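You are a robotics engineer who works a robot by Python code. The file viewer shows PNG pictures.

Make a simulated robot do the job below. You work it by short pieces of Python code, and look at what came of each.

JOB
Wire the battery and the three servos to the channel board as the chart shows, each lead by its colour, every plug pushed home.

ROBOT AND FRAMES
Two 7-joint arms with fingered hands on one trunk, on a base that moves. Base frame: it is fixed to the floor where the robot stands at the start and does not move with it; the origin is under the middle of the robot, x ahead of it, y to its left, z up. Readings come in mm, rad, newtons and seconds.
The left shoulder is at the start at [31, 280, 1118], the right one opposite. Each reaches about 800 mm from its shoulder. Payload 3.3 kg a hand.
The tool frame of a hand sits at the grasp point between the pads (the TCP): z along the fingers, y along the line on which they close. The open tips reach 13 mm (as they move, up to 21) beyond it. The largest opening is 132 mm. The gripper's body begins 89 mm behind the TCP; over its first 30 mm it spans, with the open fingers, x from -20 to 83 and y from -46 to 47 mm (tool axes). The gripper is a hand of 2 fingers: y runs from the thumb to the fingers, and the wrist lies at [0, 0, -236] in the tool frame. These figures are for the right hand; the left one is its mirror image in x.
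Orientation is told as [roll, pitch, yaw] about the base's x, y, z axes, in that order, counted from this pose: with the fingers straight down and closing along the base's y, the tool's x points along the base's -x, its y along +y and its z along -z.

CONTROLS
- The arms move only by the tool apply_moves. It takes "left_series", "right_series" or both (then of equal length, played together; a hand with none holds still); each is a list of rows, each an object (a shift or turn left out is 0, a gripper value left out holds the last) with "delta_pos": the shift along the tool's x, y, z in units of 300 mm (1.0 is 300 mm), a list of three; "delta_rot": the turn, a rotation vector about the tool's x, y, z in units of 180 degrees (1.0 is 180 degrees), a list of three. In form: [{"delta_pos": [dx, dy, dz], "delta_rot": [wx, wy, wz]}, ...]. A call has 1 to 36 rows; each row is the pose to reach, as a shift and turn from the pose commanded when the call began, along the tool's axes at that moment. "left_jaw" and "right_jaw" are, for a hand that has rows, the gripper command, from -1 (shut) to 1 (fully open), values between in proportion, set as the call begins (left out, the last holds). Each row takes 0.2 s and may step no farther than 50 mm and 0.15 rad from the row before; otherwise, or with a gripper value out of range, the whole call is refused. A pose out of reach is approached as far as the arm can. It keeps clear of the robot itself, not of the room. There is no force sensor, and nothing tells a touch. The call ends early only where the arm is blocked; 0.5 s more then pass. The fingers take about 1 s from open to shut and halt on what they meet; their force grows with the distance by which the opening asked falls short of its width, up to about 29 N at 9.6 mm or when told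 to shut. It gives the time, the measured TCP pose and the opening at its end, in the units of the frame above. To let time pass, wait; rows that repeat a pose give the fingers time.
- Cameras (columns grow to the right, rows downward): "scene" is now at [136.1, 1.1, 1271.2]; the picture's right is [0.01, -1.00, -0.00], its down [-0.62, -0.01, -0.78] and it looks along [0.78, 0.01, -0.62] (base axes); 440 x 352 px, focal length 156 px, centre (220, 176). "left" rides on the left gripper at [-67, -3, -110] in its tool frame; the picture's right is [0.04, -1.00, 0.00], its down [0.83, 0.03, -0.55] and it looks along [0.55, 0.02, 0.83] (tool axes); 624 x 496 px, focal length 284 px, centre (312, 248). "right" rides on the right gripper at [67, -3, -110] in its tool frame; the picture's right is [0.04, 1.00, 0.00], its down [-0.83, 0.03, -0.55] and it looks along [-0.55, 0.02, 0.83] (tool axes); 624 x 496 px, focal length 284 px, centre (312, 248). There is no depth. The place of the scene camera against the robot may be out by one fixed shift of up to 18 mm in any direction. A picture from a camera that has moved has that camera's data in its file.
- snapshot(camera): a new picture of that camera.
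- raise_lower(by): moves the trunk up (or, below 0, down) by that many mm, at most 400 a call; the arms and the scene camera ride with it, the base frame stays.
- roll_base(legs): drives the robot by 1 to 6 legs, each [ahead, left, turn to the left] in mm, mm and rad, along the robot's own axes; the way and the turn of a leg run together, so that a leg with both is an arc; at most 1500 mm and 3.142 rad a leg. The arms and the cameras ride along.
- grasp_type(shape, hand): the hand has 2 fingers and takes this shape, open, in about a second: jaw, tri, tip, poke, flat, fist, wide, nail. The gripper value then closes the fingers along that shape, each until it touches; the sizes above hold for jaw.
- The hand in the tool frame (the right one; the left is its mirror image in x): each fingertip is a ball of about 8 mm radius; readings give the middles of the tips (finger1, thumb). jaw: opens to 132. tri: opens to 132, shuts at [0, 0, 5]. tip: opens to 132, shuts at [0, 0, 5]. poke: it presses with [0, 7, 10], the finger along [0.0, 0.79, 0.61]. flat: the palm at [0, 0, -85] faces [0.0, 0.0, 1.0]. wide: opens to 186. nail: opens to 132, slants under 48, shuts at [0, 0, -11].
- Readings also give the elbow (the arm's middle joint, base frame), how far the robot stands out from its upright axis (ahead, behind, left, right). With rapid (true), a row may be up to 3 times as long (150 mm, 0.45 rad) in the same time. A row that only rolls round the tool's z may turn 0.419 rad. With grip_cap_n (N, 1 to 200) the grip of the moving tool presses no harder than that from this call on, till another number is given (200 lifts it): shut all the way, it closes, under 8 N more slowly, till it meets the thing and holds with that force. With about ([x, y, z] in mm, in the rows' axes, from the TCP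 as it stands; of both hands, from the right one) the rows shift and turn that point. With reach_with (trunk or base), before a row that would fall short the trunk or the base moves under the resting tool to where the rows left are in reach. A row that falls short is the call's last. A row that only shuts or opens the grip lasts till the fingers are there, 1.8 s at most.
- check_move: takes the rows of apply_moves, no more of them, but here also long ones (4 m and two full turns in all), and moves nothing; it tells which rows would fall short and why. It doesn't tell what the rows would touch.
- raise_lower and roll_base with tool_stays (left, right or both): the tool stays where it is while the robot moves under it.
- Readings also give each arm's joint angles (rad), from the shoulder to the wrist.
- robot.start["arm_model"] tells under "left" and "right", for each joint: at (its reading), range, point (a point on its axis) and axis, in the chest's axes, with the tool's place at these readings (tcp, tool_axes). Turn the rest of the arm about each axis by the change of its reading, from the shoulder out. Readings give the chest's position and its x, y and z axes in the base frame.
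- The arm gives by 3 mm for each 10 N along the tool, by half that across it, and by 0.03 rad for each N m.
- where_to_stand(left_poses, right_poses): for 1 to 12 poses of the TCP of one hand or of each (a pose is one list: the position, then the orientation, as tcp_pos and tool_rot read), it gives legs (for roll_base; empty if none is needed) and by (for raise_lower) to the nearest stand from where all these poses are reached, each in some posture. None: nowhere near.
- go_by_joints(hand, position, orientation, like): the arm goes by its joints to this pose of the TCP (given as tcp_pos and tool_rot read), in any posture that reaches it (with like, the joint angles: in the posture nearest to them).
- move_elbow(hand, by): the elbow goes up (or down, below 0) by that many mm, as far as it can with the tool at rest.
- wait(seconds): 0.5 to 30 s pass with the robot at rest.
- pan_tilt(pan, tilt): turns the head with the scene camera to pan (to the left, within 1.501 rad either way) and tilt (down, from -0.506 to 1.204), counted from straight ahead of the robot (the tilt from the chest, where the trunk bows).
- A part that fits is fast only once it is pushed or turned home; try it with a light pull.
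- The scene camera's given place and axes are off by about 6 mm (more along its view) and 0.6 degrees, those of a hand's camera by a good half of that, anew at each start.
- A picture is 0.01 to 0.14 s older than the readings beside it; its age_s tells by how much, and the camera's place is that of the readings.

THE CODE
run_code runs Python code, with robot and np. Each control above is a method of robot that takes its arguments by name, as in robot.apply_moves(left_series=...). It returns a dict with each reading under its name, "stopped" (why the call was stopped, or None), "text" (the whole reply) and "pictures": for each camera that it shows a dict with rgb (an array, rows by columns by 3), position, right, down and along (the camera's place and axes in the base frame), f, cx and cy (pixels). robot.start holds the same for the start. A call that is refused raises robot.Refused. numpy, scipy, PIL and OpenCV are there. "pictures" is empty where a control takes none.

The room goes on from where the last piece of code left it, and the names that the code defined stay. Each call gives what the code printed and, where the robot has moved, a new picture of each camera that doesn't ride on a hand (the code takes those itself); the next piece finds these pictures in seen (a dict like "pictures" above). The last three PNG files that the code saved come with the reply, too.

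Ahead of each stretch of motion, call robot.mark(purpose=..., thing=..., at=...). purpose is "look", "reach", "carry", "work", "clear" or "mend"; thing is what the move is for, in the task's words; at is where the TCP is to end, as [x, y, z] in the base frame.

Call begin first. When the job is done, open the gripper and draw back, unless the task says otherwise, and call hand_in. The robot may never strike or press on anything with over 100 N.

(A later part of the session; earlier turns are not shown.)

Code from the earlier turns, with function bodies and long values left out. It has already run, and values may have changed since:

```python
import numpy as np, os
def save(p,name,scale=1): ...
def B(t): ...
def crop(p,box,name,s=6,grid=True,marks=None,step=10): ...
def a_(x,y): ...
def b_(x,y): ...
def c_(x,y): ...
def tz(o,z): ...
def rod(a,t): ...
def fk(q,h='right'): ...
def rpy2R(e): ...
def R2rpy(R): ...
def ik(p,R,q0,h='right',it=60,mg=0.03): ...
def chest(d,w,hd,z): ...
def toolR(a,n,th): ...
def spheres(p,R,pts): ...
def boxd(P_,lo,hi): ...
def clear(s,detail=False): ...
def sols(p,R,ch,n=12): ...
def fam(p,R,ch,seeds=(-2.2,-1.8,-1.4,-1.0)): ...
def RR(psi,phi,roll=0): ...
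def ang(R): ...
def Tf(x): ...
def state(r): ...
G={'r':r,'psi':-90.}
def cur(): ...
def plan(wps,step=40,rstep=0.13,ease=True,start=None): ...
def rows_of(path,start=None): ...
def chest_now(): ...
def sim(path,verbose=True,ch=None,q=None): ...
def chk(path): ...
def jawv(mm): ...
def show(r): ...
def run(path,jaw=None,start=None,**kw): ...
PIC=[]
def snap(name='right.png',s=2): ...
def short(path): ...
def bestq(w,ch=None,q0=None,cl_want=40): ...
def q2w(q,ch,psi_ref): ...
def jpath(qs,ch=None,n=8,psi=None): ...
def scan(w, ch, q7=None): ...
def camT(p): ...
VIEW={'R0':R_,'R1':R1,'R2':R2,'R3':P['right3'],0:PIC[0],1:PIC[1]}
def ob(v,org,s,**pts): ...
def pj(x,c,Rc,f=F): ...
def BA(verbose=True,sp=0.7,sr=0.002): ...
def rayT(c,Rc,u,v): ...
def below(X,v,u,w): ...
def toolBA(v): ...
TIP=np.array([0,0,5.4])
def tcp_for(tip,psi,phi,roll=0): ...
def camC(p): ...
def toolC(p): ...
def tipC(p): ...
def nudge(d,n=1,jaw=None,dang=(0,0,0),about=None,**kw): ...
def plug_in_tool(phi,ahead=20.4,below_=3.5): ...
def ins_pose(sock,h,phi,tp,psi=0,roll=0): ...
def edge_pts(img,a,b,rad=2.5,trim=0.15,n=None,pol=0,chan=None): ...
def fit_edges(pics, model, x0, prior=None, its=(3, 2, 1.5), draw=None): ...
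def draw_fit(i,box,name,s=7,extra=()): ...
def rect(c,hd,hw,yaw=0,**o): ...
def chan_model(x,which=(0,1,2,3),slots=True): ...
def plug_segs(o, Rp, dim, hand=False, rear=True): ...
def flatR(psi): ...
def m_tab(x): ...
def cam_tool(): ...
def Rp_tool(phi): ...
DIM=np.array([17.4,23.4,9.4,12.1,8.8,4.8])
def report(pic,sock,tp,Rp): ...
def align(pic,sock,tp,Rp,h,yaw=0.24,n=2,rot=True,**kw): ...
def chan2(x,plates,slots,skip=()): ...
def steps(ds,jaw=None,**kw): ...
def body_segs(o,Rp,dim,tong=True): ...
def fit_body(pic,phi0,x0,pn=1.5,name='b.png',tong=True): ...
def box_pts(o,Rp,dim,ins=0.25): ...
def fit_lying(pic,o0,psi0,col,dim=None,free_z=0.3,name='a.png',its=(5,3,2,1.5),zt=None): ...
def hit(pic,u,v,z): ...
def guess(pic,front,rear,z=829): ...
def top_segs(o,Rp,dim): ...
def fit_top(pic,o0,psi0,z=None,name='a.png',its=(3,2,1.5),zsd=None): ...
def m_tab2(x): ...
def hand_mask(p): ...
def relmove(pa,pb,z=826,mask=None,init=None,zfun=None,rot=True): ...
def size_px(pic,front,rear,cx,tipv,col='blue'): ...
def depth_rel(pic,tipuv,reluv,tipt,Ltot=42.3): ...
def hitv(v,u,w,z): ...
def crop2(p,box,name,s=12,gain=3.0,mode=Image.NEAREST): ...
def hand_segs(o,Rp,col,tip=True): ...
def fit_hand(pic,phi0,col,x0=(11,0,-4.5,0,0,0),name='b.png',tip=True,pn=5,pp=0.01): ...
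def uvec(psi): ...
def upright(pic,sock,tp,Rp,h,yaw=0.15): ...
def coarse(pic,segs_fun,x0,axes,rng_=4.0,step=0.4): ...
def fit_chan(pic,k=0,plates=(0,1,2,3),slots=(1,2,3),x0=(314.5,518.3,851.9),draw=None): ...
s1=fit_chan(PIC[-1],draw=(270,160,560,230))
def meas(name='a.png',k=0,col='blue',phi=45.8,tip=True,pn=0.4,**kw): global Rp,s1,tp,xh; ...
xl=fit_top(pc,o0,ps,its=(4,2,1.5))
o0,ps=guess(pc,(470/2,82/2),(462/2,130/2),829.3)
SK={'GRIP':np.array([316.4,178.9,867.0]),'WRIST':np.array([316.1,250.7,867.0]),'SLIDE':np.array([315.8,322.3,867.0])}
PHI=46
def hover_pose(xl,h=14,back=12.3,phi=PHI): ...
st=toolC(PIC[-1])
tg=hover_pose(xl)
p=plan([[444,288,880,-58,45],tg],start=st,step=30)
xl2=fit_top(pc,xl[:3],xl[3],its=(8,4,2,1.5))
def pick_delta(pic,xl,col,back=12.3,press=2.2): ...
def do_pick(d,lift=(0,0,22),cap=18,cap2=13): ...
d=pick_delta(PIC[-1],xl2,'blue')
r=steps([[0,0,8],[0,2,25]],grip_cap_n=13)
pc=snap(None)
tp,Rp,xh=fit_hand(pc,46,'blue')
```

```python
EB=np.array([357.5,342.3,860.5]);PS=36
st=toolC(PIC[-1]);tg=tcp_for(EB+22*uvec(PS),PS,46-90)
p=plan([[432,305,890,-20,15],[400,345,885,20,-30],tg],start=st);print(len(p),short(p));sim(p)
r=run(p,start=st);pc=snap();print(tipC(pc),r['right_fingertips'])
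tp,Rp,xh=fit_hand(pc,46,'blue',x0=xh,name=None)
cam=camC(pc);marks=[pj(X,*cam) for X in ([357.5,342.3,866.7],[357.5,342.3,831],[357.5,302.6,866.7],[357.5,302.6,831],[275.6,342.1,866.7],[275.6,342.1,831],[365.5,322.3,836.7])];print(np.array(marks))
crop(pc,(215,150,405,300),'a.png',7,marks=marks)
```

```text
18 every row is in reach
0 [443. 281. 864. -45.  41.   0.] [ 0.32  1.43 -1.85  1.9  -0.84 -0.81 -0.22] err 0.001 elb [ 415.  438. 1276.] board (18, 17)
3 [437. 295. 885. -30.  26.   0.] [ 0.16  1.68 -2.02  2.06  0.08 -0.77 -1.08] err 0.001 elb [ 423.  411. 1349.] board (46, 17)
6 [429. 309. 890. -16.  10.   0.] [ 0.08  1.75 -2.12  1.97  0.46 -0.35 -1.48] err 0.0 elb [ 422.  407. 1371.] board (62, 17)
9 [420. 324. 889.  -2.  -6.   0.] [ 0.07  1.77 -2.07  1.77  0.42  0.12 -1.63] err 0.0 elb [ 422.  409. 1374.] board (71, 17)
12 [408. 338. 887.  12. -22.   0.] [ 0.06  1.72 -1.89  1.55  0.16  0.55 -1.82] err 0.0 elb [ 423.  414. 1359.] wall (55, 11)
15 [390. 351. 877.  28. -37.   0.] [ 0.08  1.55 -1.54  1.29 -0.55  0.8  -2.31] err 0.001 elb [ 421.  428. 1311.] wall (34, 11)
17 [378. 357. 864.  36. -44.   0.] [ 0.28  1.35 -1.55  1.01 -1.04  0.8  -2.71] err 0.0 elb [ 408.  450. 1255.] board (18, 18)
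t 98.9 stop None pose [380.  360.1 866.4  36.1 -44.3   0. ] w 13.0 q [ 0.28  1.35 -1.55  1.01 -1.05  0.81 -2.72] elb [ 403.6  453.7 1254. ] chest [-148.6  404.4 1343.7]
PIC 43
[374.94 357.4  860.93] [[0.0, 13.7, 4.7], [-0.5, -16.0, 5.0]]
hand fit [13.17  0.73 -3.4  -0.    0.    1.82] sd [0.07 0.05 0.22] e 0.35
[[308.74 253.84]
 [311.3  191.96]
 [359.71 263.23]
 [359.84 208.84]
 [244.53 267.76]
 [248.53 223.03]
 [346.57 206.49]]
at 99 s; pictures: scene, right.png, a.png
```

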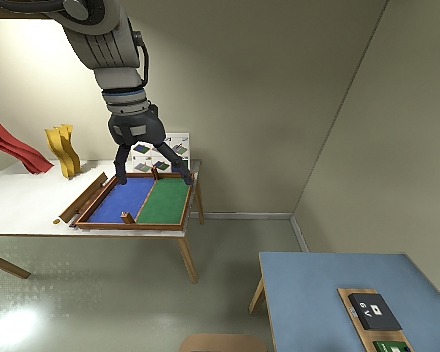

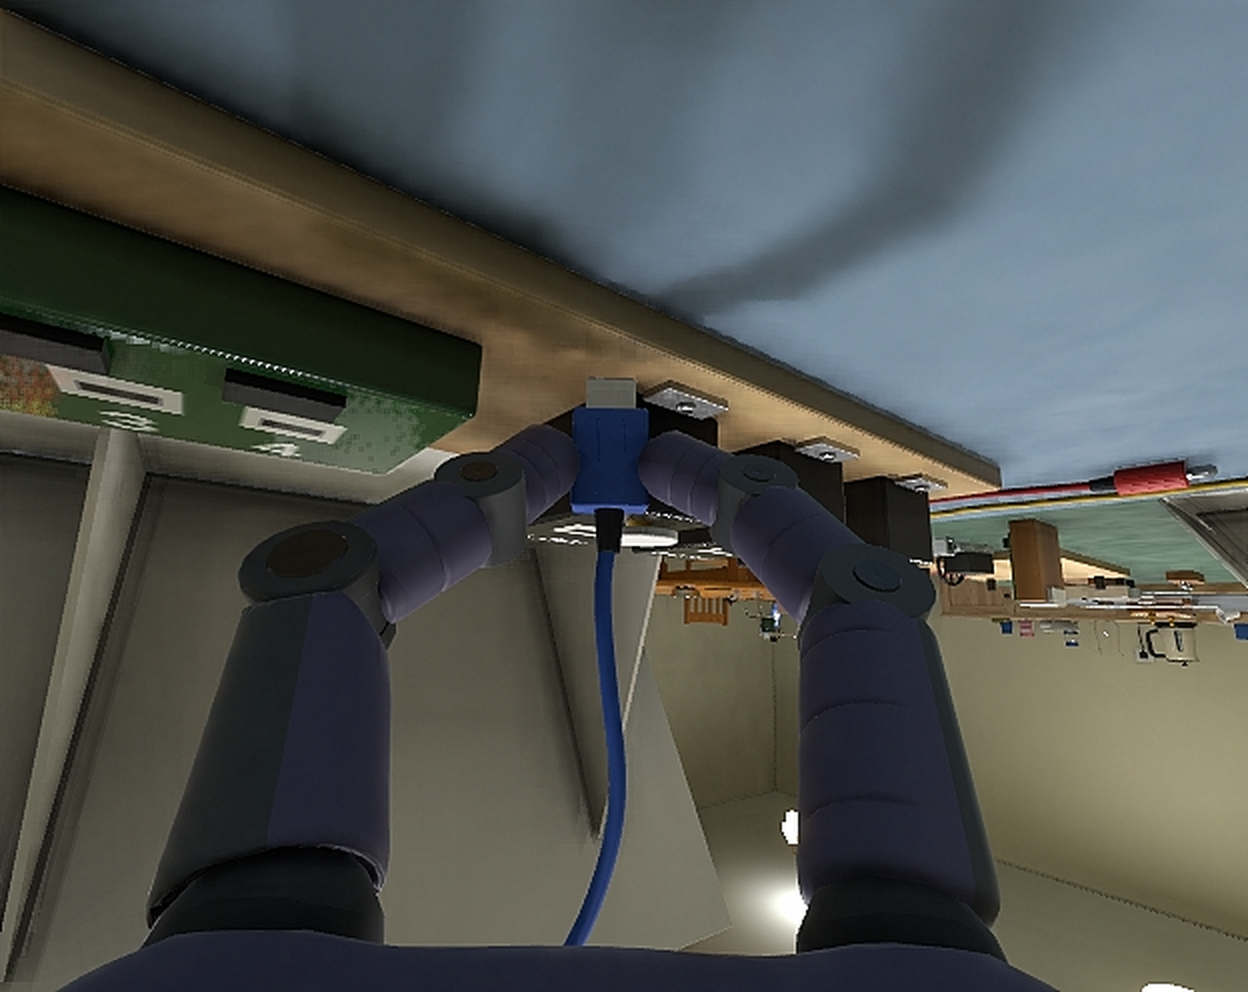

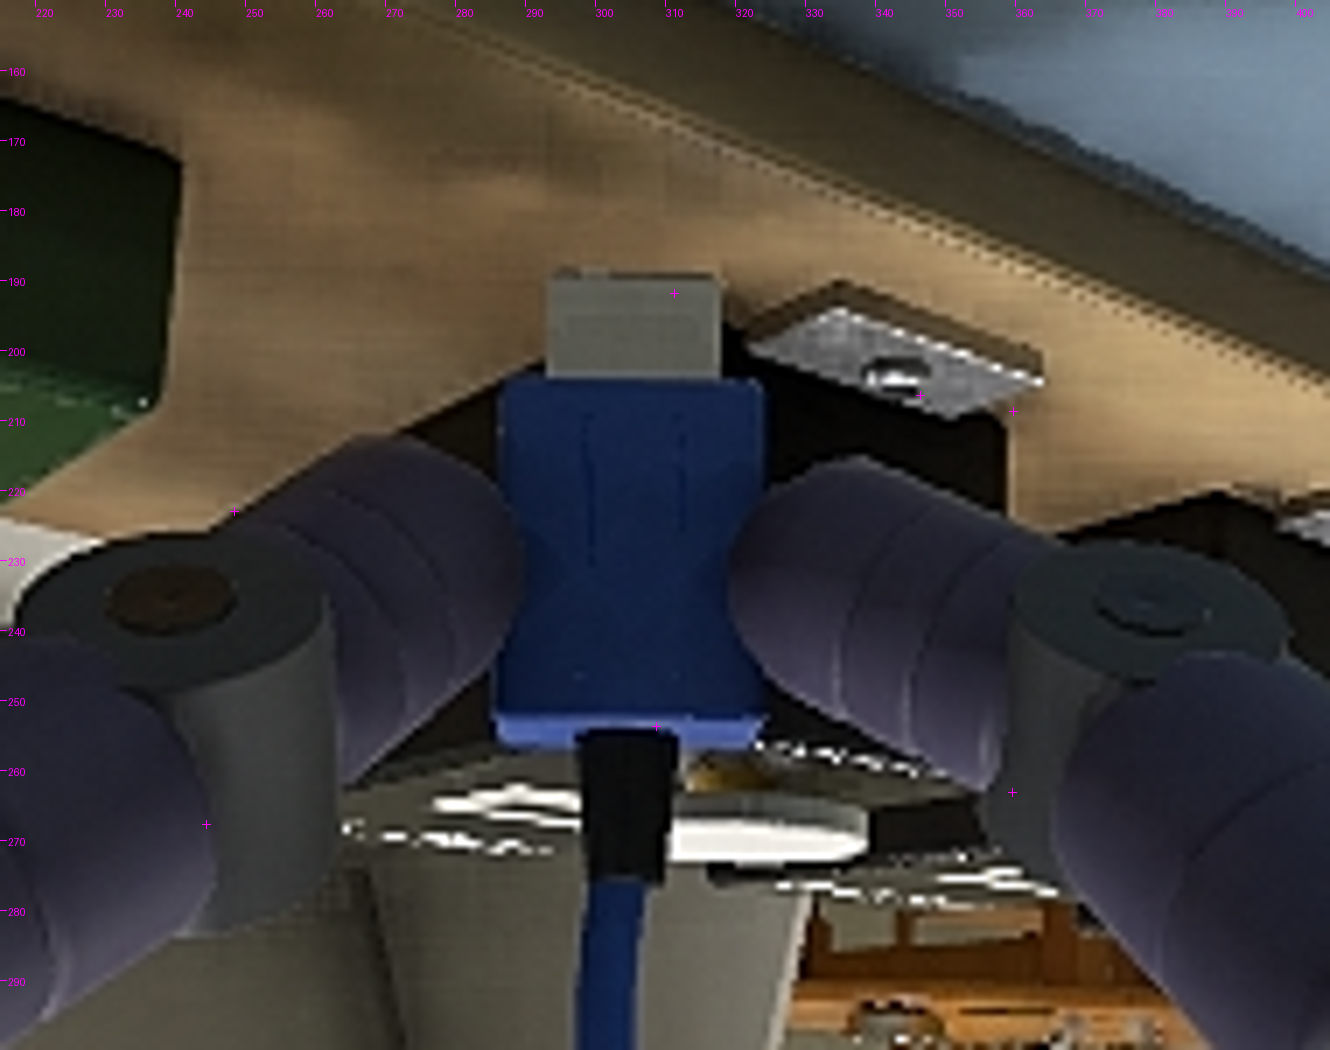

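```python
def seat(EB,PS,lat,final=5.8,dz=0,col='blue',phi=46):
    global tp,Rp,xh
    u=uvec(PS);lf=uvec(PS+90);dist=(tipC(PIC[-1])-EB)@u;tr=dist-final;off=lat*lf+[0,0,dz];print('travel',tr)
    robot.mark(purpose='work',thing=col+' lead',at=list(B(toolC(PIC[-1])[:3]-tr*u)))
    r=steps([off-(tr-10)*u,off-(tr-5.5)*u,off-(tr-2.7)*u,off-tr*u],jaw=0,grip_cap_n=5)
    pc=snap(None);print((tipC(pc)-EB)@u,r['right_fingertips'])
    tp,Rp,xh=fit_hand(pc,phi,col,x0=np.r_[xh[0]+0.3,xh[1],-1,0,0,xh[5]],name=None);crop(pc,(235,160,385,310),'a.png',7)
seat(EB,PS,-2.0)
```

```text
travel 17.186247000988878
t 100.1 stop None pose [367.2 349.6 865.8  36.2 -44.2   0.1] w 13.8 q [ 0.18  1.41 -1.49  1.16 -0.93  0.76 -2.61] elb [ 412.8  439.7 1271.9] chest [-147.1  403.8 1343.4]
PIC 44
7.301090818368565 [[0.0, 13.7, 4.7], [-0.5, -16.0, 5.0]]
hand fit [13.31  0.76 -1.63  0.    0.    0.86] sd [0.07 0.06 0.2 ] e 0.32
at 100 s; pictures: scene, a.png
```

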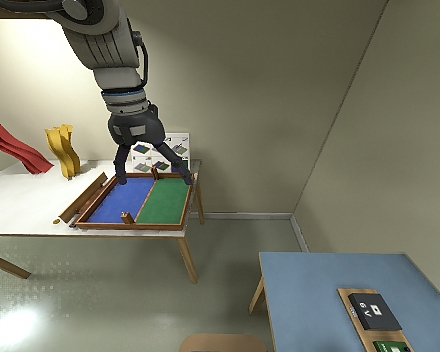

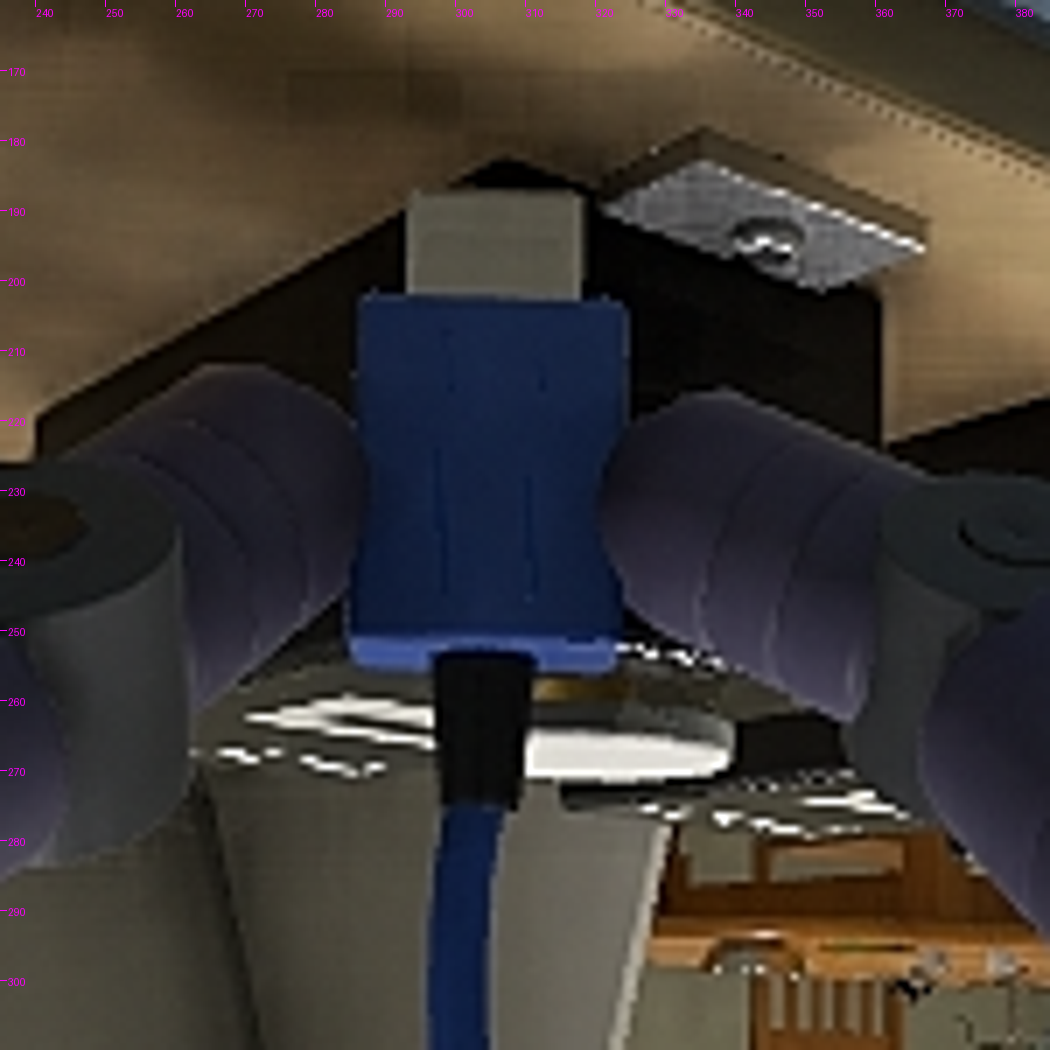

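```python
u=uvec(PS)
r=steps([-1.3*u])
r=steps([1.5*u,6*u+[0,0,4],13*u+[0,0,22]],jaw=0,grip_cap_n=16)
pc=snap(None);tp,Rp,xh=fit_hand(pc,46,'blue',x0=xh,name='b.png');print(r['right_fingertips'])
st=toolC(pc);tg=upright(pc,SK['WRIST'],tp,Rp,11);print(tg)
robot.mark(purpose='carry',thing='blue lead',at=list(B(tg[:3])))
p=plan([[362,315,912,22,-44,tg[5]/2],tg],start=st,step=30);print(len(p),short(p));sim(p)
r=run(p,start=st);pc=snap();tp,Rp,xh=fit_hand(pc,46,'blue',x0=xh,name=None)
```

```text
t 100.6 stop None pose [366.7 349.2 865.3  36.1 -44.2   0.1] w 14.3 q [ 0.17  1.41 -1.48  1.16 -0.92  0.75 -2.6 ] elb [ 412.   439.2 1273.4] chest [-147.1  404.2 1343.4]
t 101.6 stop None pose [376.3 354.1 888.1  36.1 -44.2   0.1] w 13.7 q [ 0.22  1.47 -1.48  1.2  -0.99  0.76 -2.64] elb [ 413.9  440.4 1285.7] chest [-148.4  405.9 1343.4]
PIC 45
hand fit [12.93  0.68 -0.83  0.    0.    0.79] sd [0.08 0.05 0.21] e 0.24
[[0.0, 13.7, 4.7], [-0.5, -16.0, 5.0]]
[320.69 250.26 903.63   0.15 -44.    -0.79]
6 every row is in reach
0 [370. 337. 904.  30. -44.  -0.] [ 0.07  1.57 -1.49  1.31 -0.74  0.85 -2.44] err 0.001 elb [ 423.  430. 1313.] wall (37, 11)
3 [343. 280. 911.  10. -44.  -1.] [-0.15  1.54 -1.96  1.34  0.49  0.94 -1.65] err 0.0 elb [ 422.  410. 1311.] wall (46, 11)
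5 [321. 250. 904.   0. -44.  -1.] [-0.48  1.34 -1.97  1.13  1.1   0.82 -1.22] err 0.0 elb [ 410.  374. 1267.] board (46, 18)
t 103.4 stop None pose [321.4 249.3 902.1   0.3 -44.1  -0.8] w 12.7 q [-0.55  1.35 -1.85  1.13  1.05  0.85 -1.25] elb [ 406.3  369.7 1272.1] chest [-148.   403.7 1344.5]
PIC 46
hand fit [13.52  0.64  0.11  0.   -0.   -0.23] sd [0.08 0.07 0.38] e 1.04
at 103 s; pictures: scene, b.png, right.png
```

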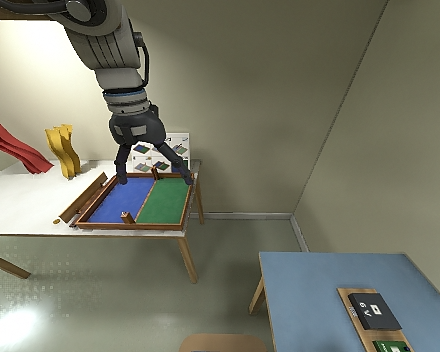

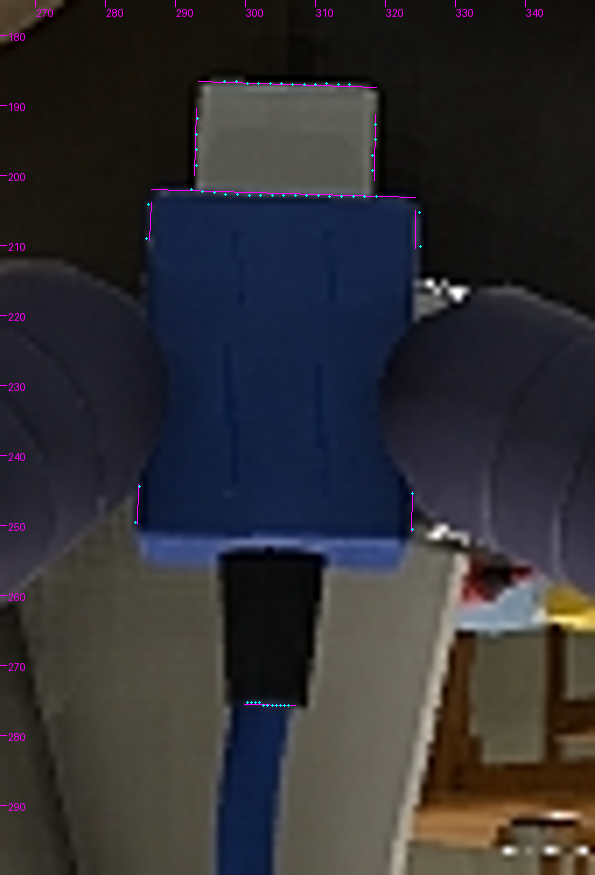

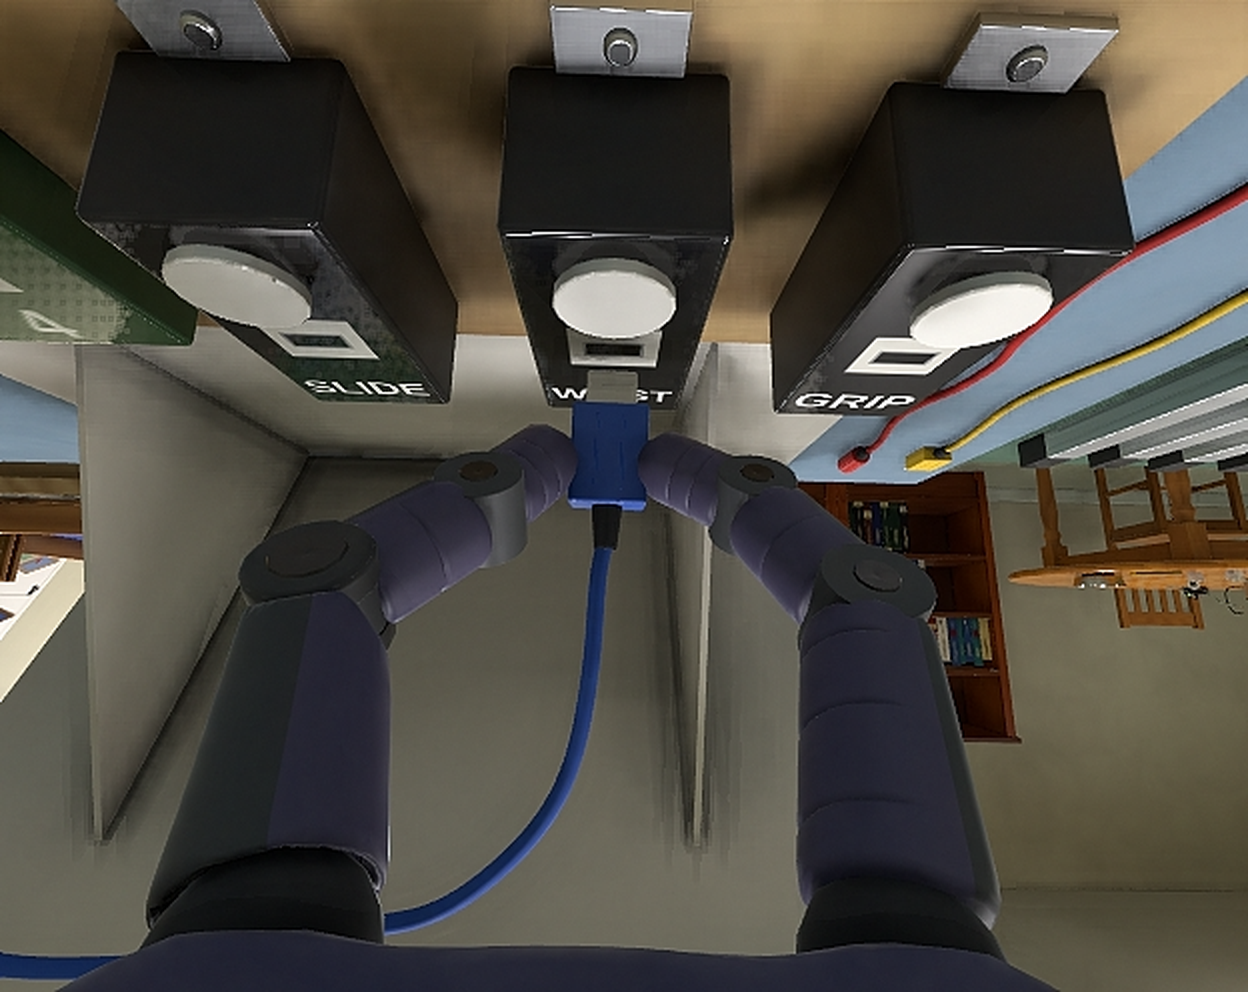

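```python
def servo_segs(x,pitch,held=None,top=False,busy=()):
    d,w,z,yaw=x[:4];Rz=rod([0,0,1],yaw/1000);segs=[]
    for k in(-1,0,1):   # GRIP, WRIST, SLIDE
        if k in busy: continue
        c=np.array([d,w,z])+Rz@np.array([0,pitch*k,0])
        pl=rect(c,18.86/2,21.72/2,yaw/1000,rad=2.0)   # 0: far(-d) edge,1:+w side,2: near edge,3:-w side
        half=lambda s,far0:((s[0],(s[0]+s[1])/2,dict(rad=2.0,trim=0.1)) if far0 else ((s[0]+s[1])/2,s[1],dict(rad=2.0,trim=0.1)))
        if top: segs+=pl+rect(c,5.92/2,13.35/2,yaw/1000,rad=2.0)
        else:
            segs+=[half(pl[1],True),half(pl[3],False)]
            if k!=held: segs+=[pl[0]]+rect(c,5.92/2,13.35/2,yaw/1000,rad=2.0)
    return segs
def sh(segs,o): return [(a+o,b+o,q) for a,b,q in segs]
x0=np.array([316.1,250.7,867.0,2,71.7,0,0,0,0,0,0])
x0[8:11]=coarse(PIC[46],lambda x:servo_segs(np.r_[x,2],71.7),x0[:3],([0,1,0],[0,0,1]))
pics=[(PIC[40],camC(PIC[40])),(PIC[46],camC(PIC[46]))]
x,sd,e=fit_edges(pics,lambda x:[sh(servo_segs(x,x[4],top=True),x[5:8]),sh(servo_segs(x,x[4]),x[8:11])],x0,prior=lambda x:np.r_[x[5:]/0.8,(x[:3]-[316.1,250.7,867])/1.0],its=(2,2,1.5))
print(x,sd,e);draw_fit(1,(120,150,490,200),'a.png',4.5);draw_fit(0,(450,15,530,270),'b.png',5)
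```

```text
[316.03 250.59 868.11   5.59  71.32   1.16   0.54   0.06  -1.48  -0.68   0.49] [0.83 0.63 0.63 0.35 0.13 0.84 0.64 0.6  0.85 0.63 0.6 ] 0.28697138841254816
at 103 s; pictures: a.png, b.png
```

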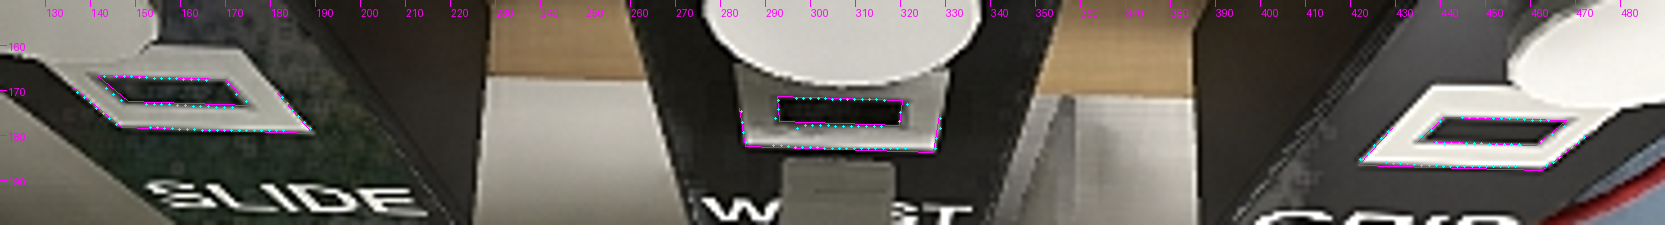

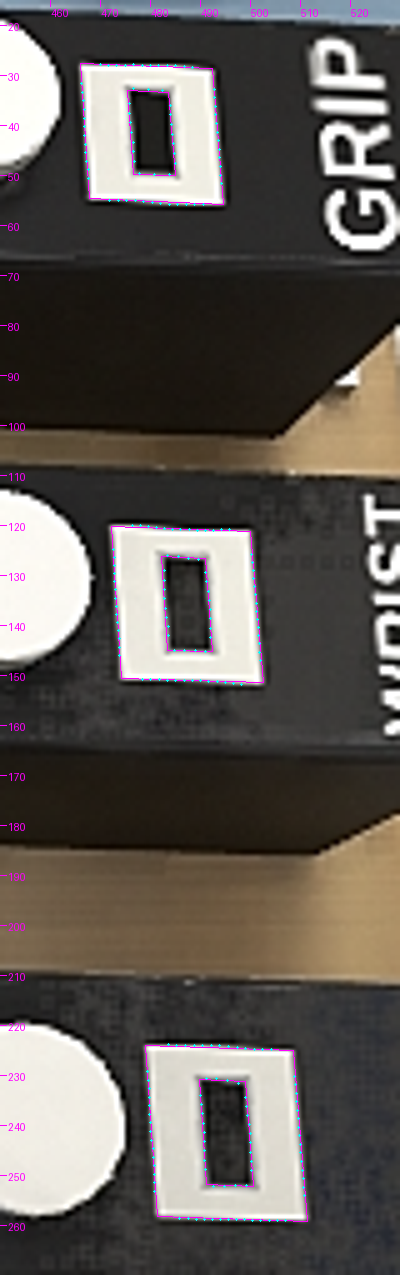

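```python
SV0=np.array([315.5,250.6,867.7])
def fit_servo(pic,k,busy=(),held=True,draw=None):
    mod=lambda x:servo_segs(x,71.45,held=k if held else None,busy=busy)
    x1=SV0+coarse(pic,lambda x:mod(np.r_[x,4]),SV0,([0,1,0],[0,0,1]))
    x,sd,e=fit_edges([(pic,camC(pic))],lambda x:[mod(x)],np.r_[x1,4],prior=lambda x:np.r_[(x[:3]-SV0)/1.0,(x[3]-4)/3],its=(2,2,1.5))
    print('servo',x,sd,round(e,2))
    if draw: draw_fit(0,draw,'c.png',4)
    return x[:3]+rod([0,0,1],x[3]/1000)@np.array([0,71.45*k,0])
def meas(name='a.png',col='blue',phi=46,tip=True,pn=0.3,sock=None):
    global tp,Rp,xh,s1
    pc=snap(None)
    tp,Rp,xh=fit_hand(pc,phi,col,x0=xh,name=None,tip=tip,pn=pn)
    s1=G['sock'](pc);e,Rw=report(pc,s1,tp,Rp)
    print('ball-sock',(tipC(pc)-s1).round(2))
    if name: crop(pc,(255,160,365,290),name,8)
    return e
G['sock']=lambda p:fit_servo(p,0)
tp,Rp,xh=fit_hand(PIC[-1],46,'blue',x0=[13,0.7,-0.8,0,0,0.3],pn=0.05)
s1=fit_servo(PIC[-1],0,held=False);report(PIC[-1],s1,tp,Rp)
robot.mark(purpose='work',thing='blue lead',at=list(B([320,250,884])))
r=align(PIC[-1],s1,tp,Rp,1.8,yaw=0.25,rot=False)
e=meas(pn=0.05)
```

```text
hand fit [13.67  0.71 -0.79  0.   -0.    0.01] sd [0.04 0.07 0.05] e 0.4
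servo [314.35 249.9  868.5    7.99] [0.11 0.04 0.05 0.73] 0.37
tip-sock [-0.11  0.03  6.75] axis [-0.   -0.01 -1.  ] yaw 0.12
move [ 0.11 -0.03 -4.95  0.    0.    0.  ]
t 104.9 stop None pose [320.9 248.5 896.4   0.2 -44.   -0.7] w 12.7 q [-0.57  1.32 -1.84  1.09  1.06  0.86 -1.23] elb [ 405.1  366.3 1267.1] chest [-148.1  403.3 1344.5]
PIC 47
hand fit [13.66  0.61 -0.78  0.   -0.   -0.22] sd [0.04 0.06 0.05] e 0.42
servo [314.05 250.9  869.08   8.17] [0.12 0.05 0.05 0.83] 0.36
tip-sock [ 0.21 -1.2   1.41] axis [-0.   -0.01 -1.  ] yaw 0.19
ball-sock [ 1.06 -1.53 23.87]
at 105 s; pictures: scene, b.png, a.png
```

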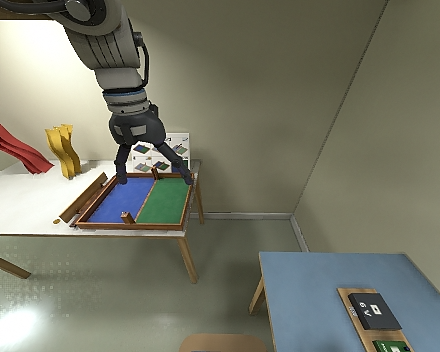

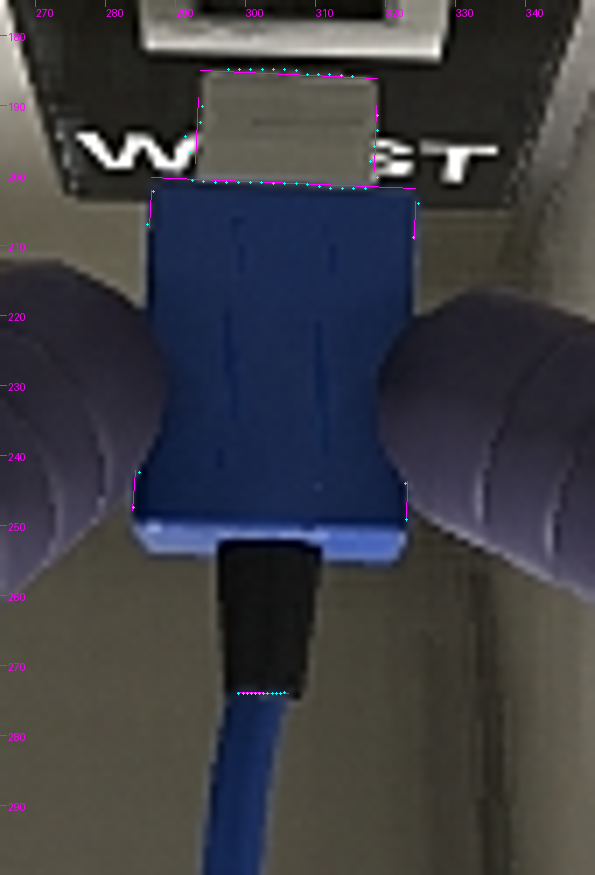

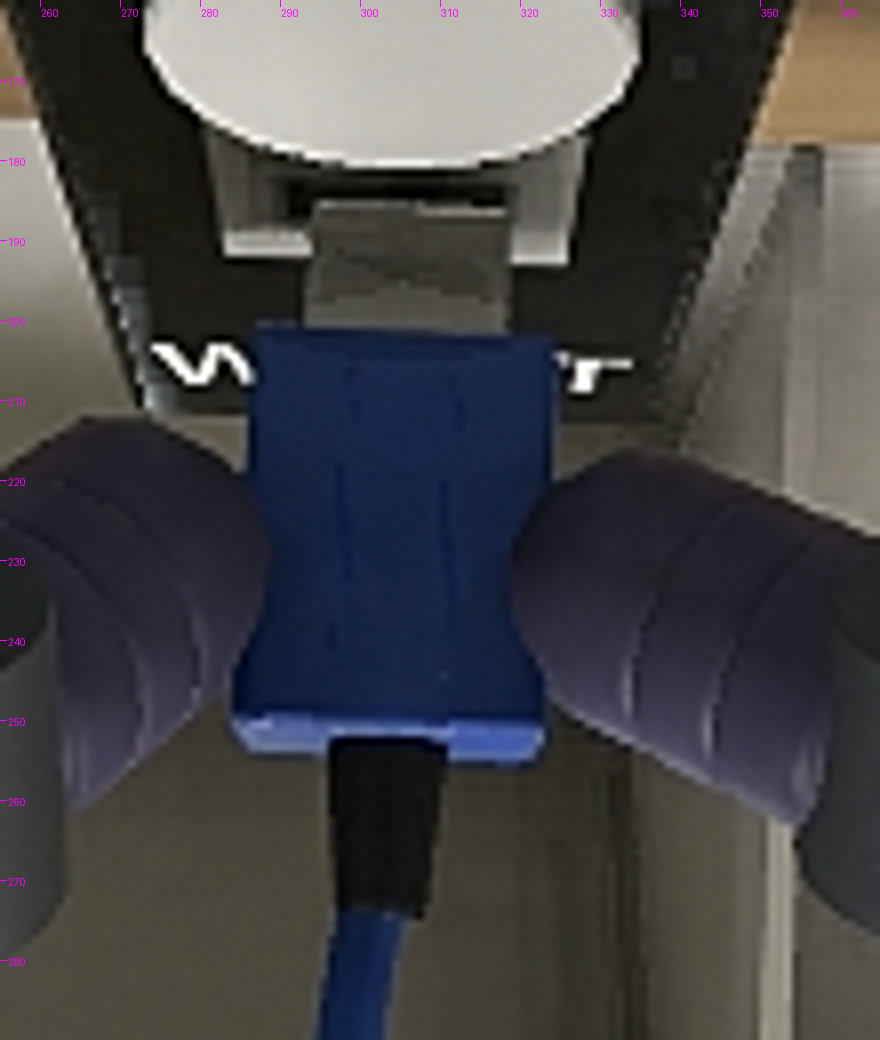

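```python
import inspect
e=meas('a.png')
print(xh)
save(PIC[-1],'b.png',2)
```

```text
PIC 48
hand fit [13.65  0.61 -0.75  0.   -0.   -0.24] sd [0.06 0.05 0.17] e 0.42
servo [314.05 250.91 869.07   8.14] [0.12 0.05 0.05 0.83] 0.36
tip-sock [ 0.25 -1.2   1.42] axis [-0.   -0.01 -1.  ] yaw 0.19
ball-sock [ 1.07 -1.53 23.87]
[13.65  0.61 -0.75  0.   -0.   -0.24]
at 105 s; pictures: a.png, b.png
```

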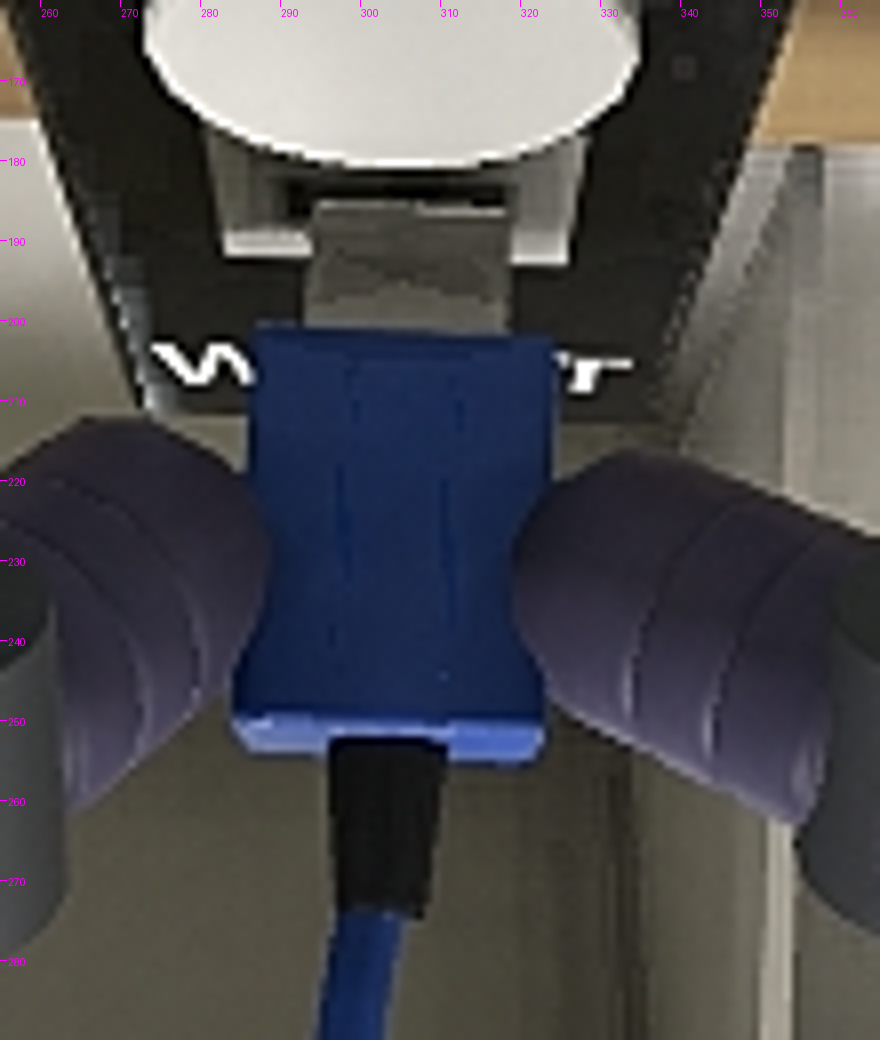

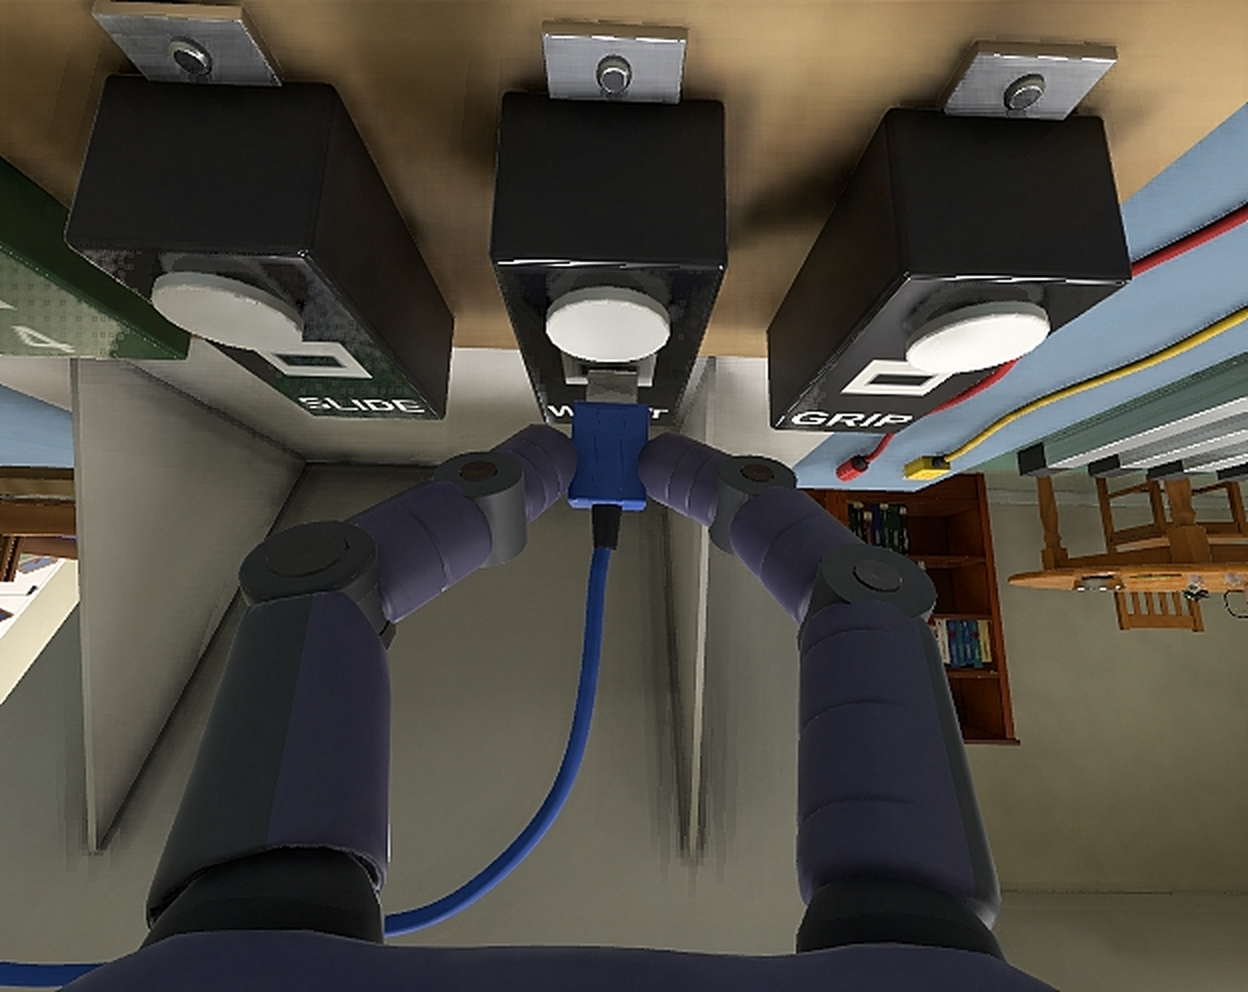

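```python
robot.mark(purpose='work',thing='blue lead',at=list(B(toolC(PIC[-1])[:3]+[0,1,-6])))
r=steps([[-0.25,1.15,0],[-0.25,1.15,-0.8],[-0.25,1.05,-3],[-0.25,0.95,-5.8]])
e=meas('a.png',tip=False,pn=0.05)
```

```text
t 106.1 stop None pose [320.9 250.7 893.    0.3 -44.   -0.9] w 14.0 q [-0.57  1.31 -1.82  1.07  1.05  0.86 -1.22] elb [ 402.1  365.1 1261.2] chest [-148.4  403.5 1344.5]
PIC 49
hand fit [12.75  0.64 -0.75 -0.   -0.    1.32] sd [0.04 0.07 0.05] e 0.35
servo [314.4  249.19 868.63   6.4 ] [0.13 0.05 0.05 0.86] 0.36
tip-sock [ 0.38  0.2  -1.76] axis [-0.    0.01 -1.  ] yaw 0.19
ball-sock [ 1.21 -0.38 19.79]
at 106 s; pictures: scene, a.png
```

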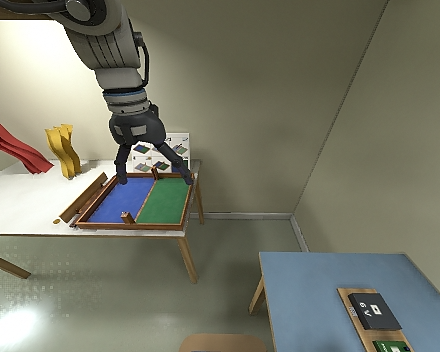

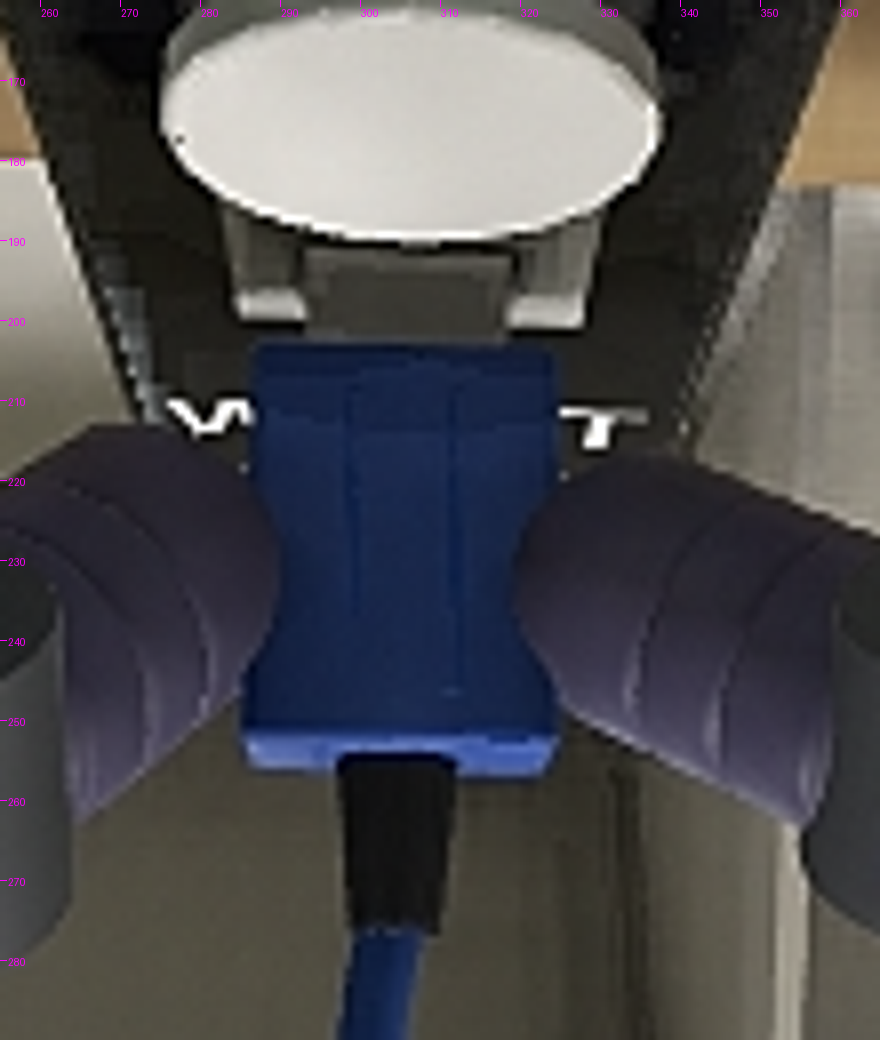

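```python
robot.mark(purpose='work',thing='blue lead',at=list(B(toolC(PIC[-1])[:3]+[0,0,-9])))
r=steps([[-0.1,0,-2.5],[-0.2,0,-5],[-0.2,0,-7.5],[-0.2,0,-9]],jaw=0,grip_cap_n=17)
e=meas('a.png',tip=False,pn=0.05)
```

```text
t 107.3 stop None pose [321.7 250.8 885.3   0.3 -44.3  -0.8] w 14.6 q [-0.58  1.28 -1.79  1.02  1.05  0.88 -1.2 ] elb [ 399.8  357.  1255.3] chest [-149.   404.5 1343.5]
PIC 50
hand fit [11.08  0.61 -0.9  -0.   -0.    0.85] sd [0.13 0.13 0.25] e 1.02
servo [314.86 250.47 868.77   7.8 ] [0.15 0.06 0.04 1.04] 0.41
tip-sock [ 0.64 -0.12 -7.68] axis [-0.01  0.   -1.  ] yaw 0.21
ball-sock [ 1.63 -0.63 12.2 ]
at 107 s; pictures: scene, a.png
```

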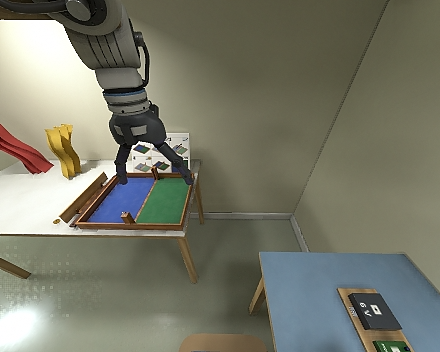

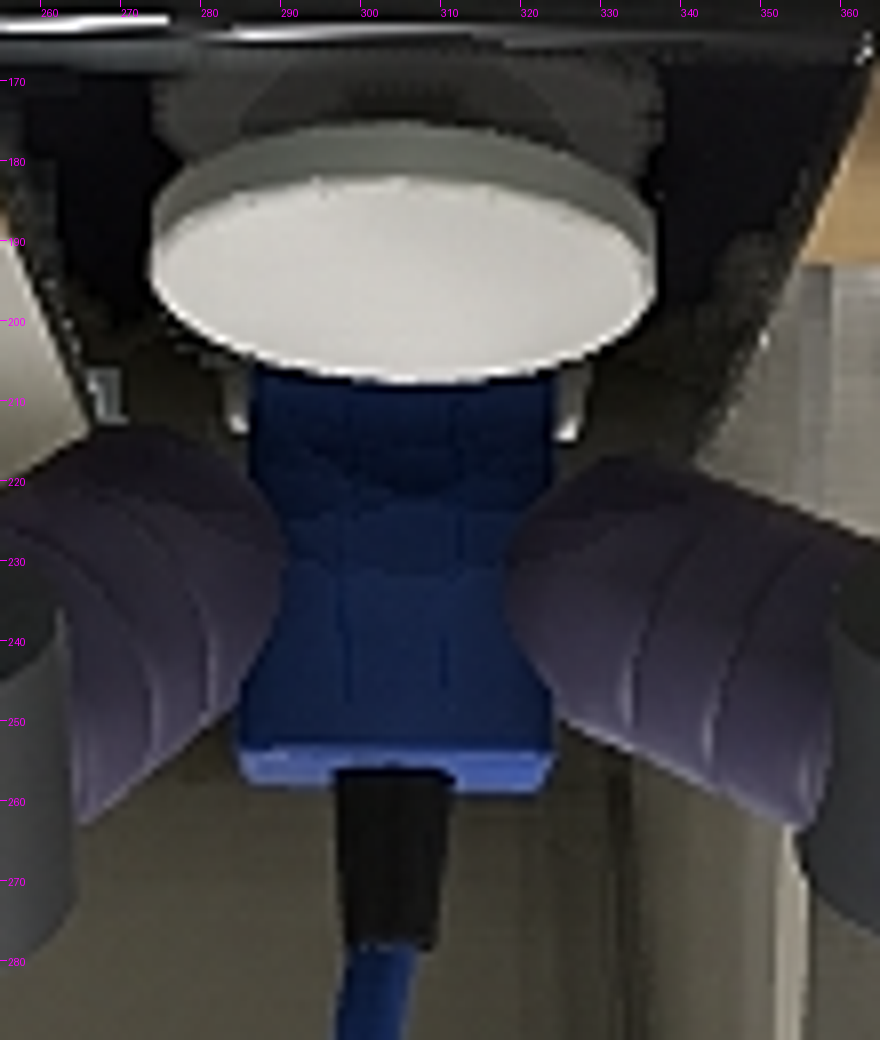

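```python
r=steps([[-0.2,0,-1.5],[-0.3,0,-2.6]])
e=meas('a.png',tip=False,pn=0.05)
print(DIM)
```

```text
t 108.0 stop None pose [321.1 249.6 884.1   0.3 -44.3  -0.8] w 15.6 q [-0.58  1.27 -1.78  1.    1.05  0.89 -1.19] elb [ 399.8  358.  1251. ] chest [-148.5  403.4 1344.7]
PIC 51
hand fit [10.4   0.54 -1.02 -0.   -0.    1.32] sd [0.12 0.16 0.21] e 0.99
servo [313.94 250.48 868.16   8.66] [0.15 0.07 0.05 1.04] 0.47
tip-sock [ 0.06 -0.07 -7.8 ] axis [-0.01  0.01 -1.  ] yaw 0.23
ball-sock [ 1.2  -0.57 11.4 ]
[17.4 23.4 10.  12.1  8.8  4.8]
at 108 s; pictures: scene, a.png
```

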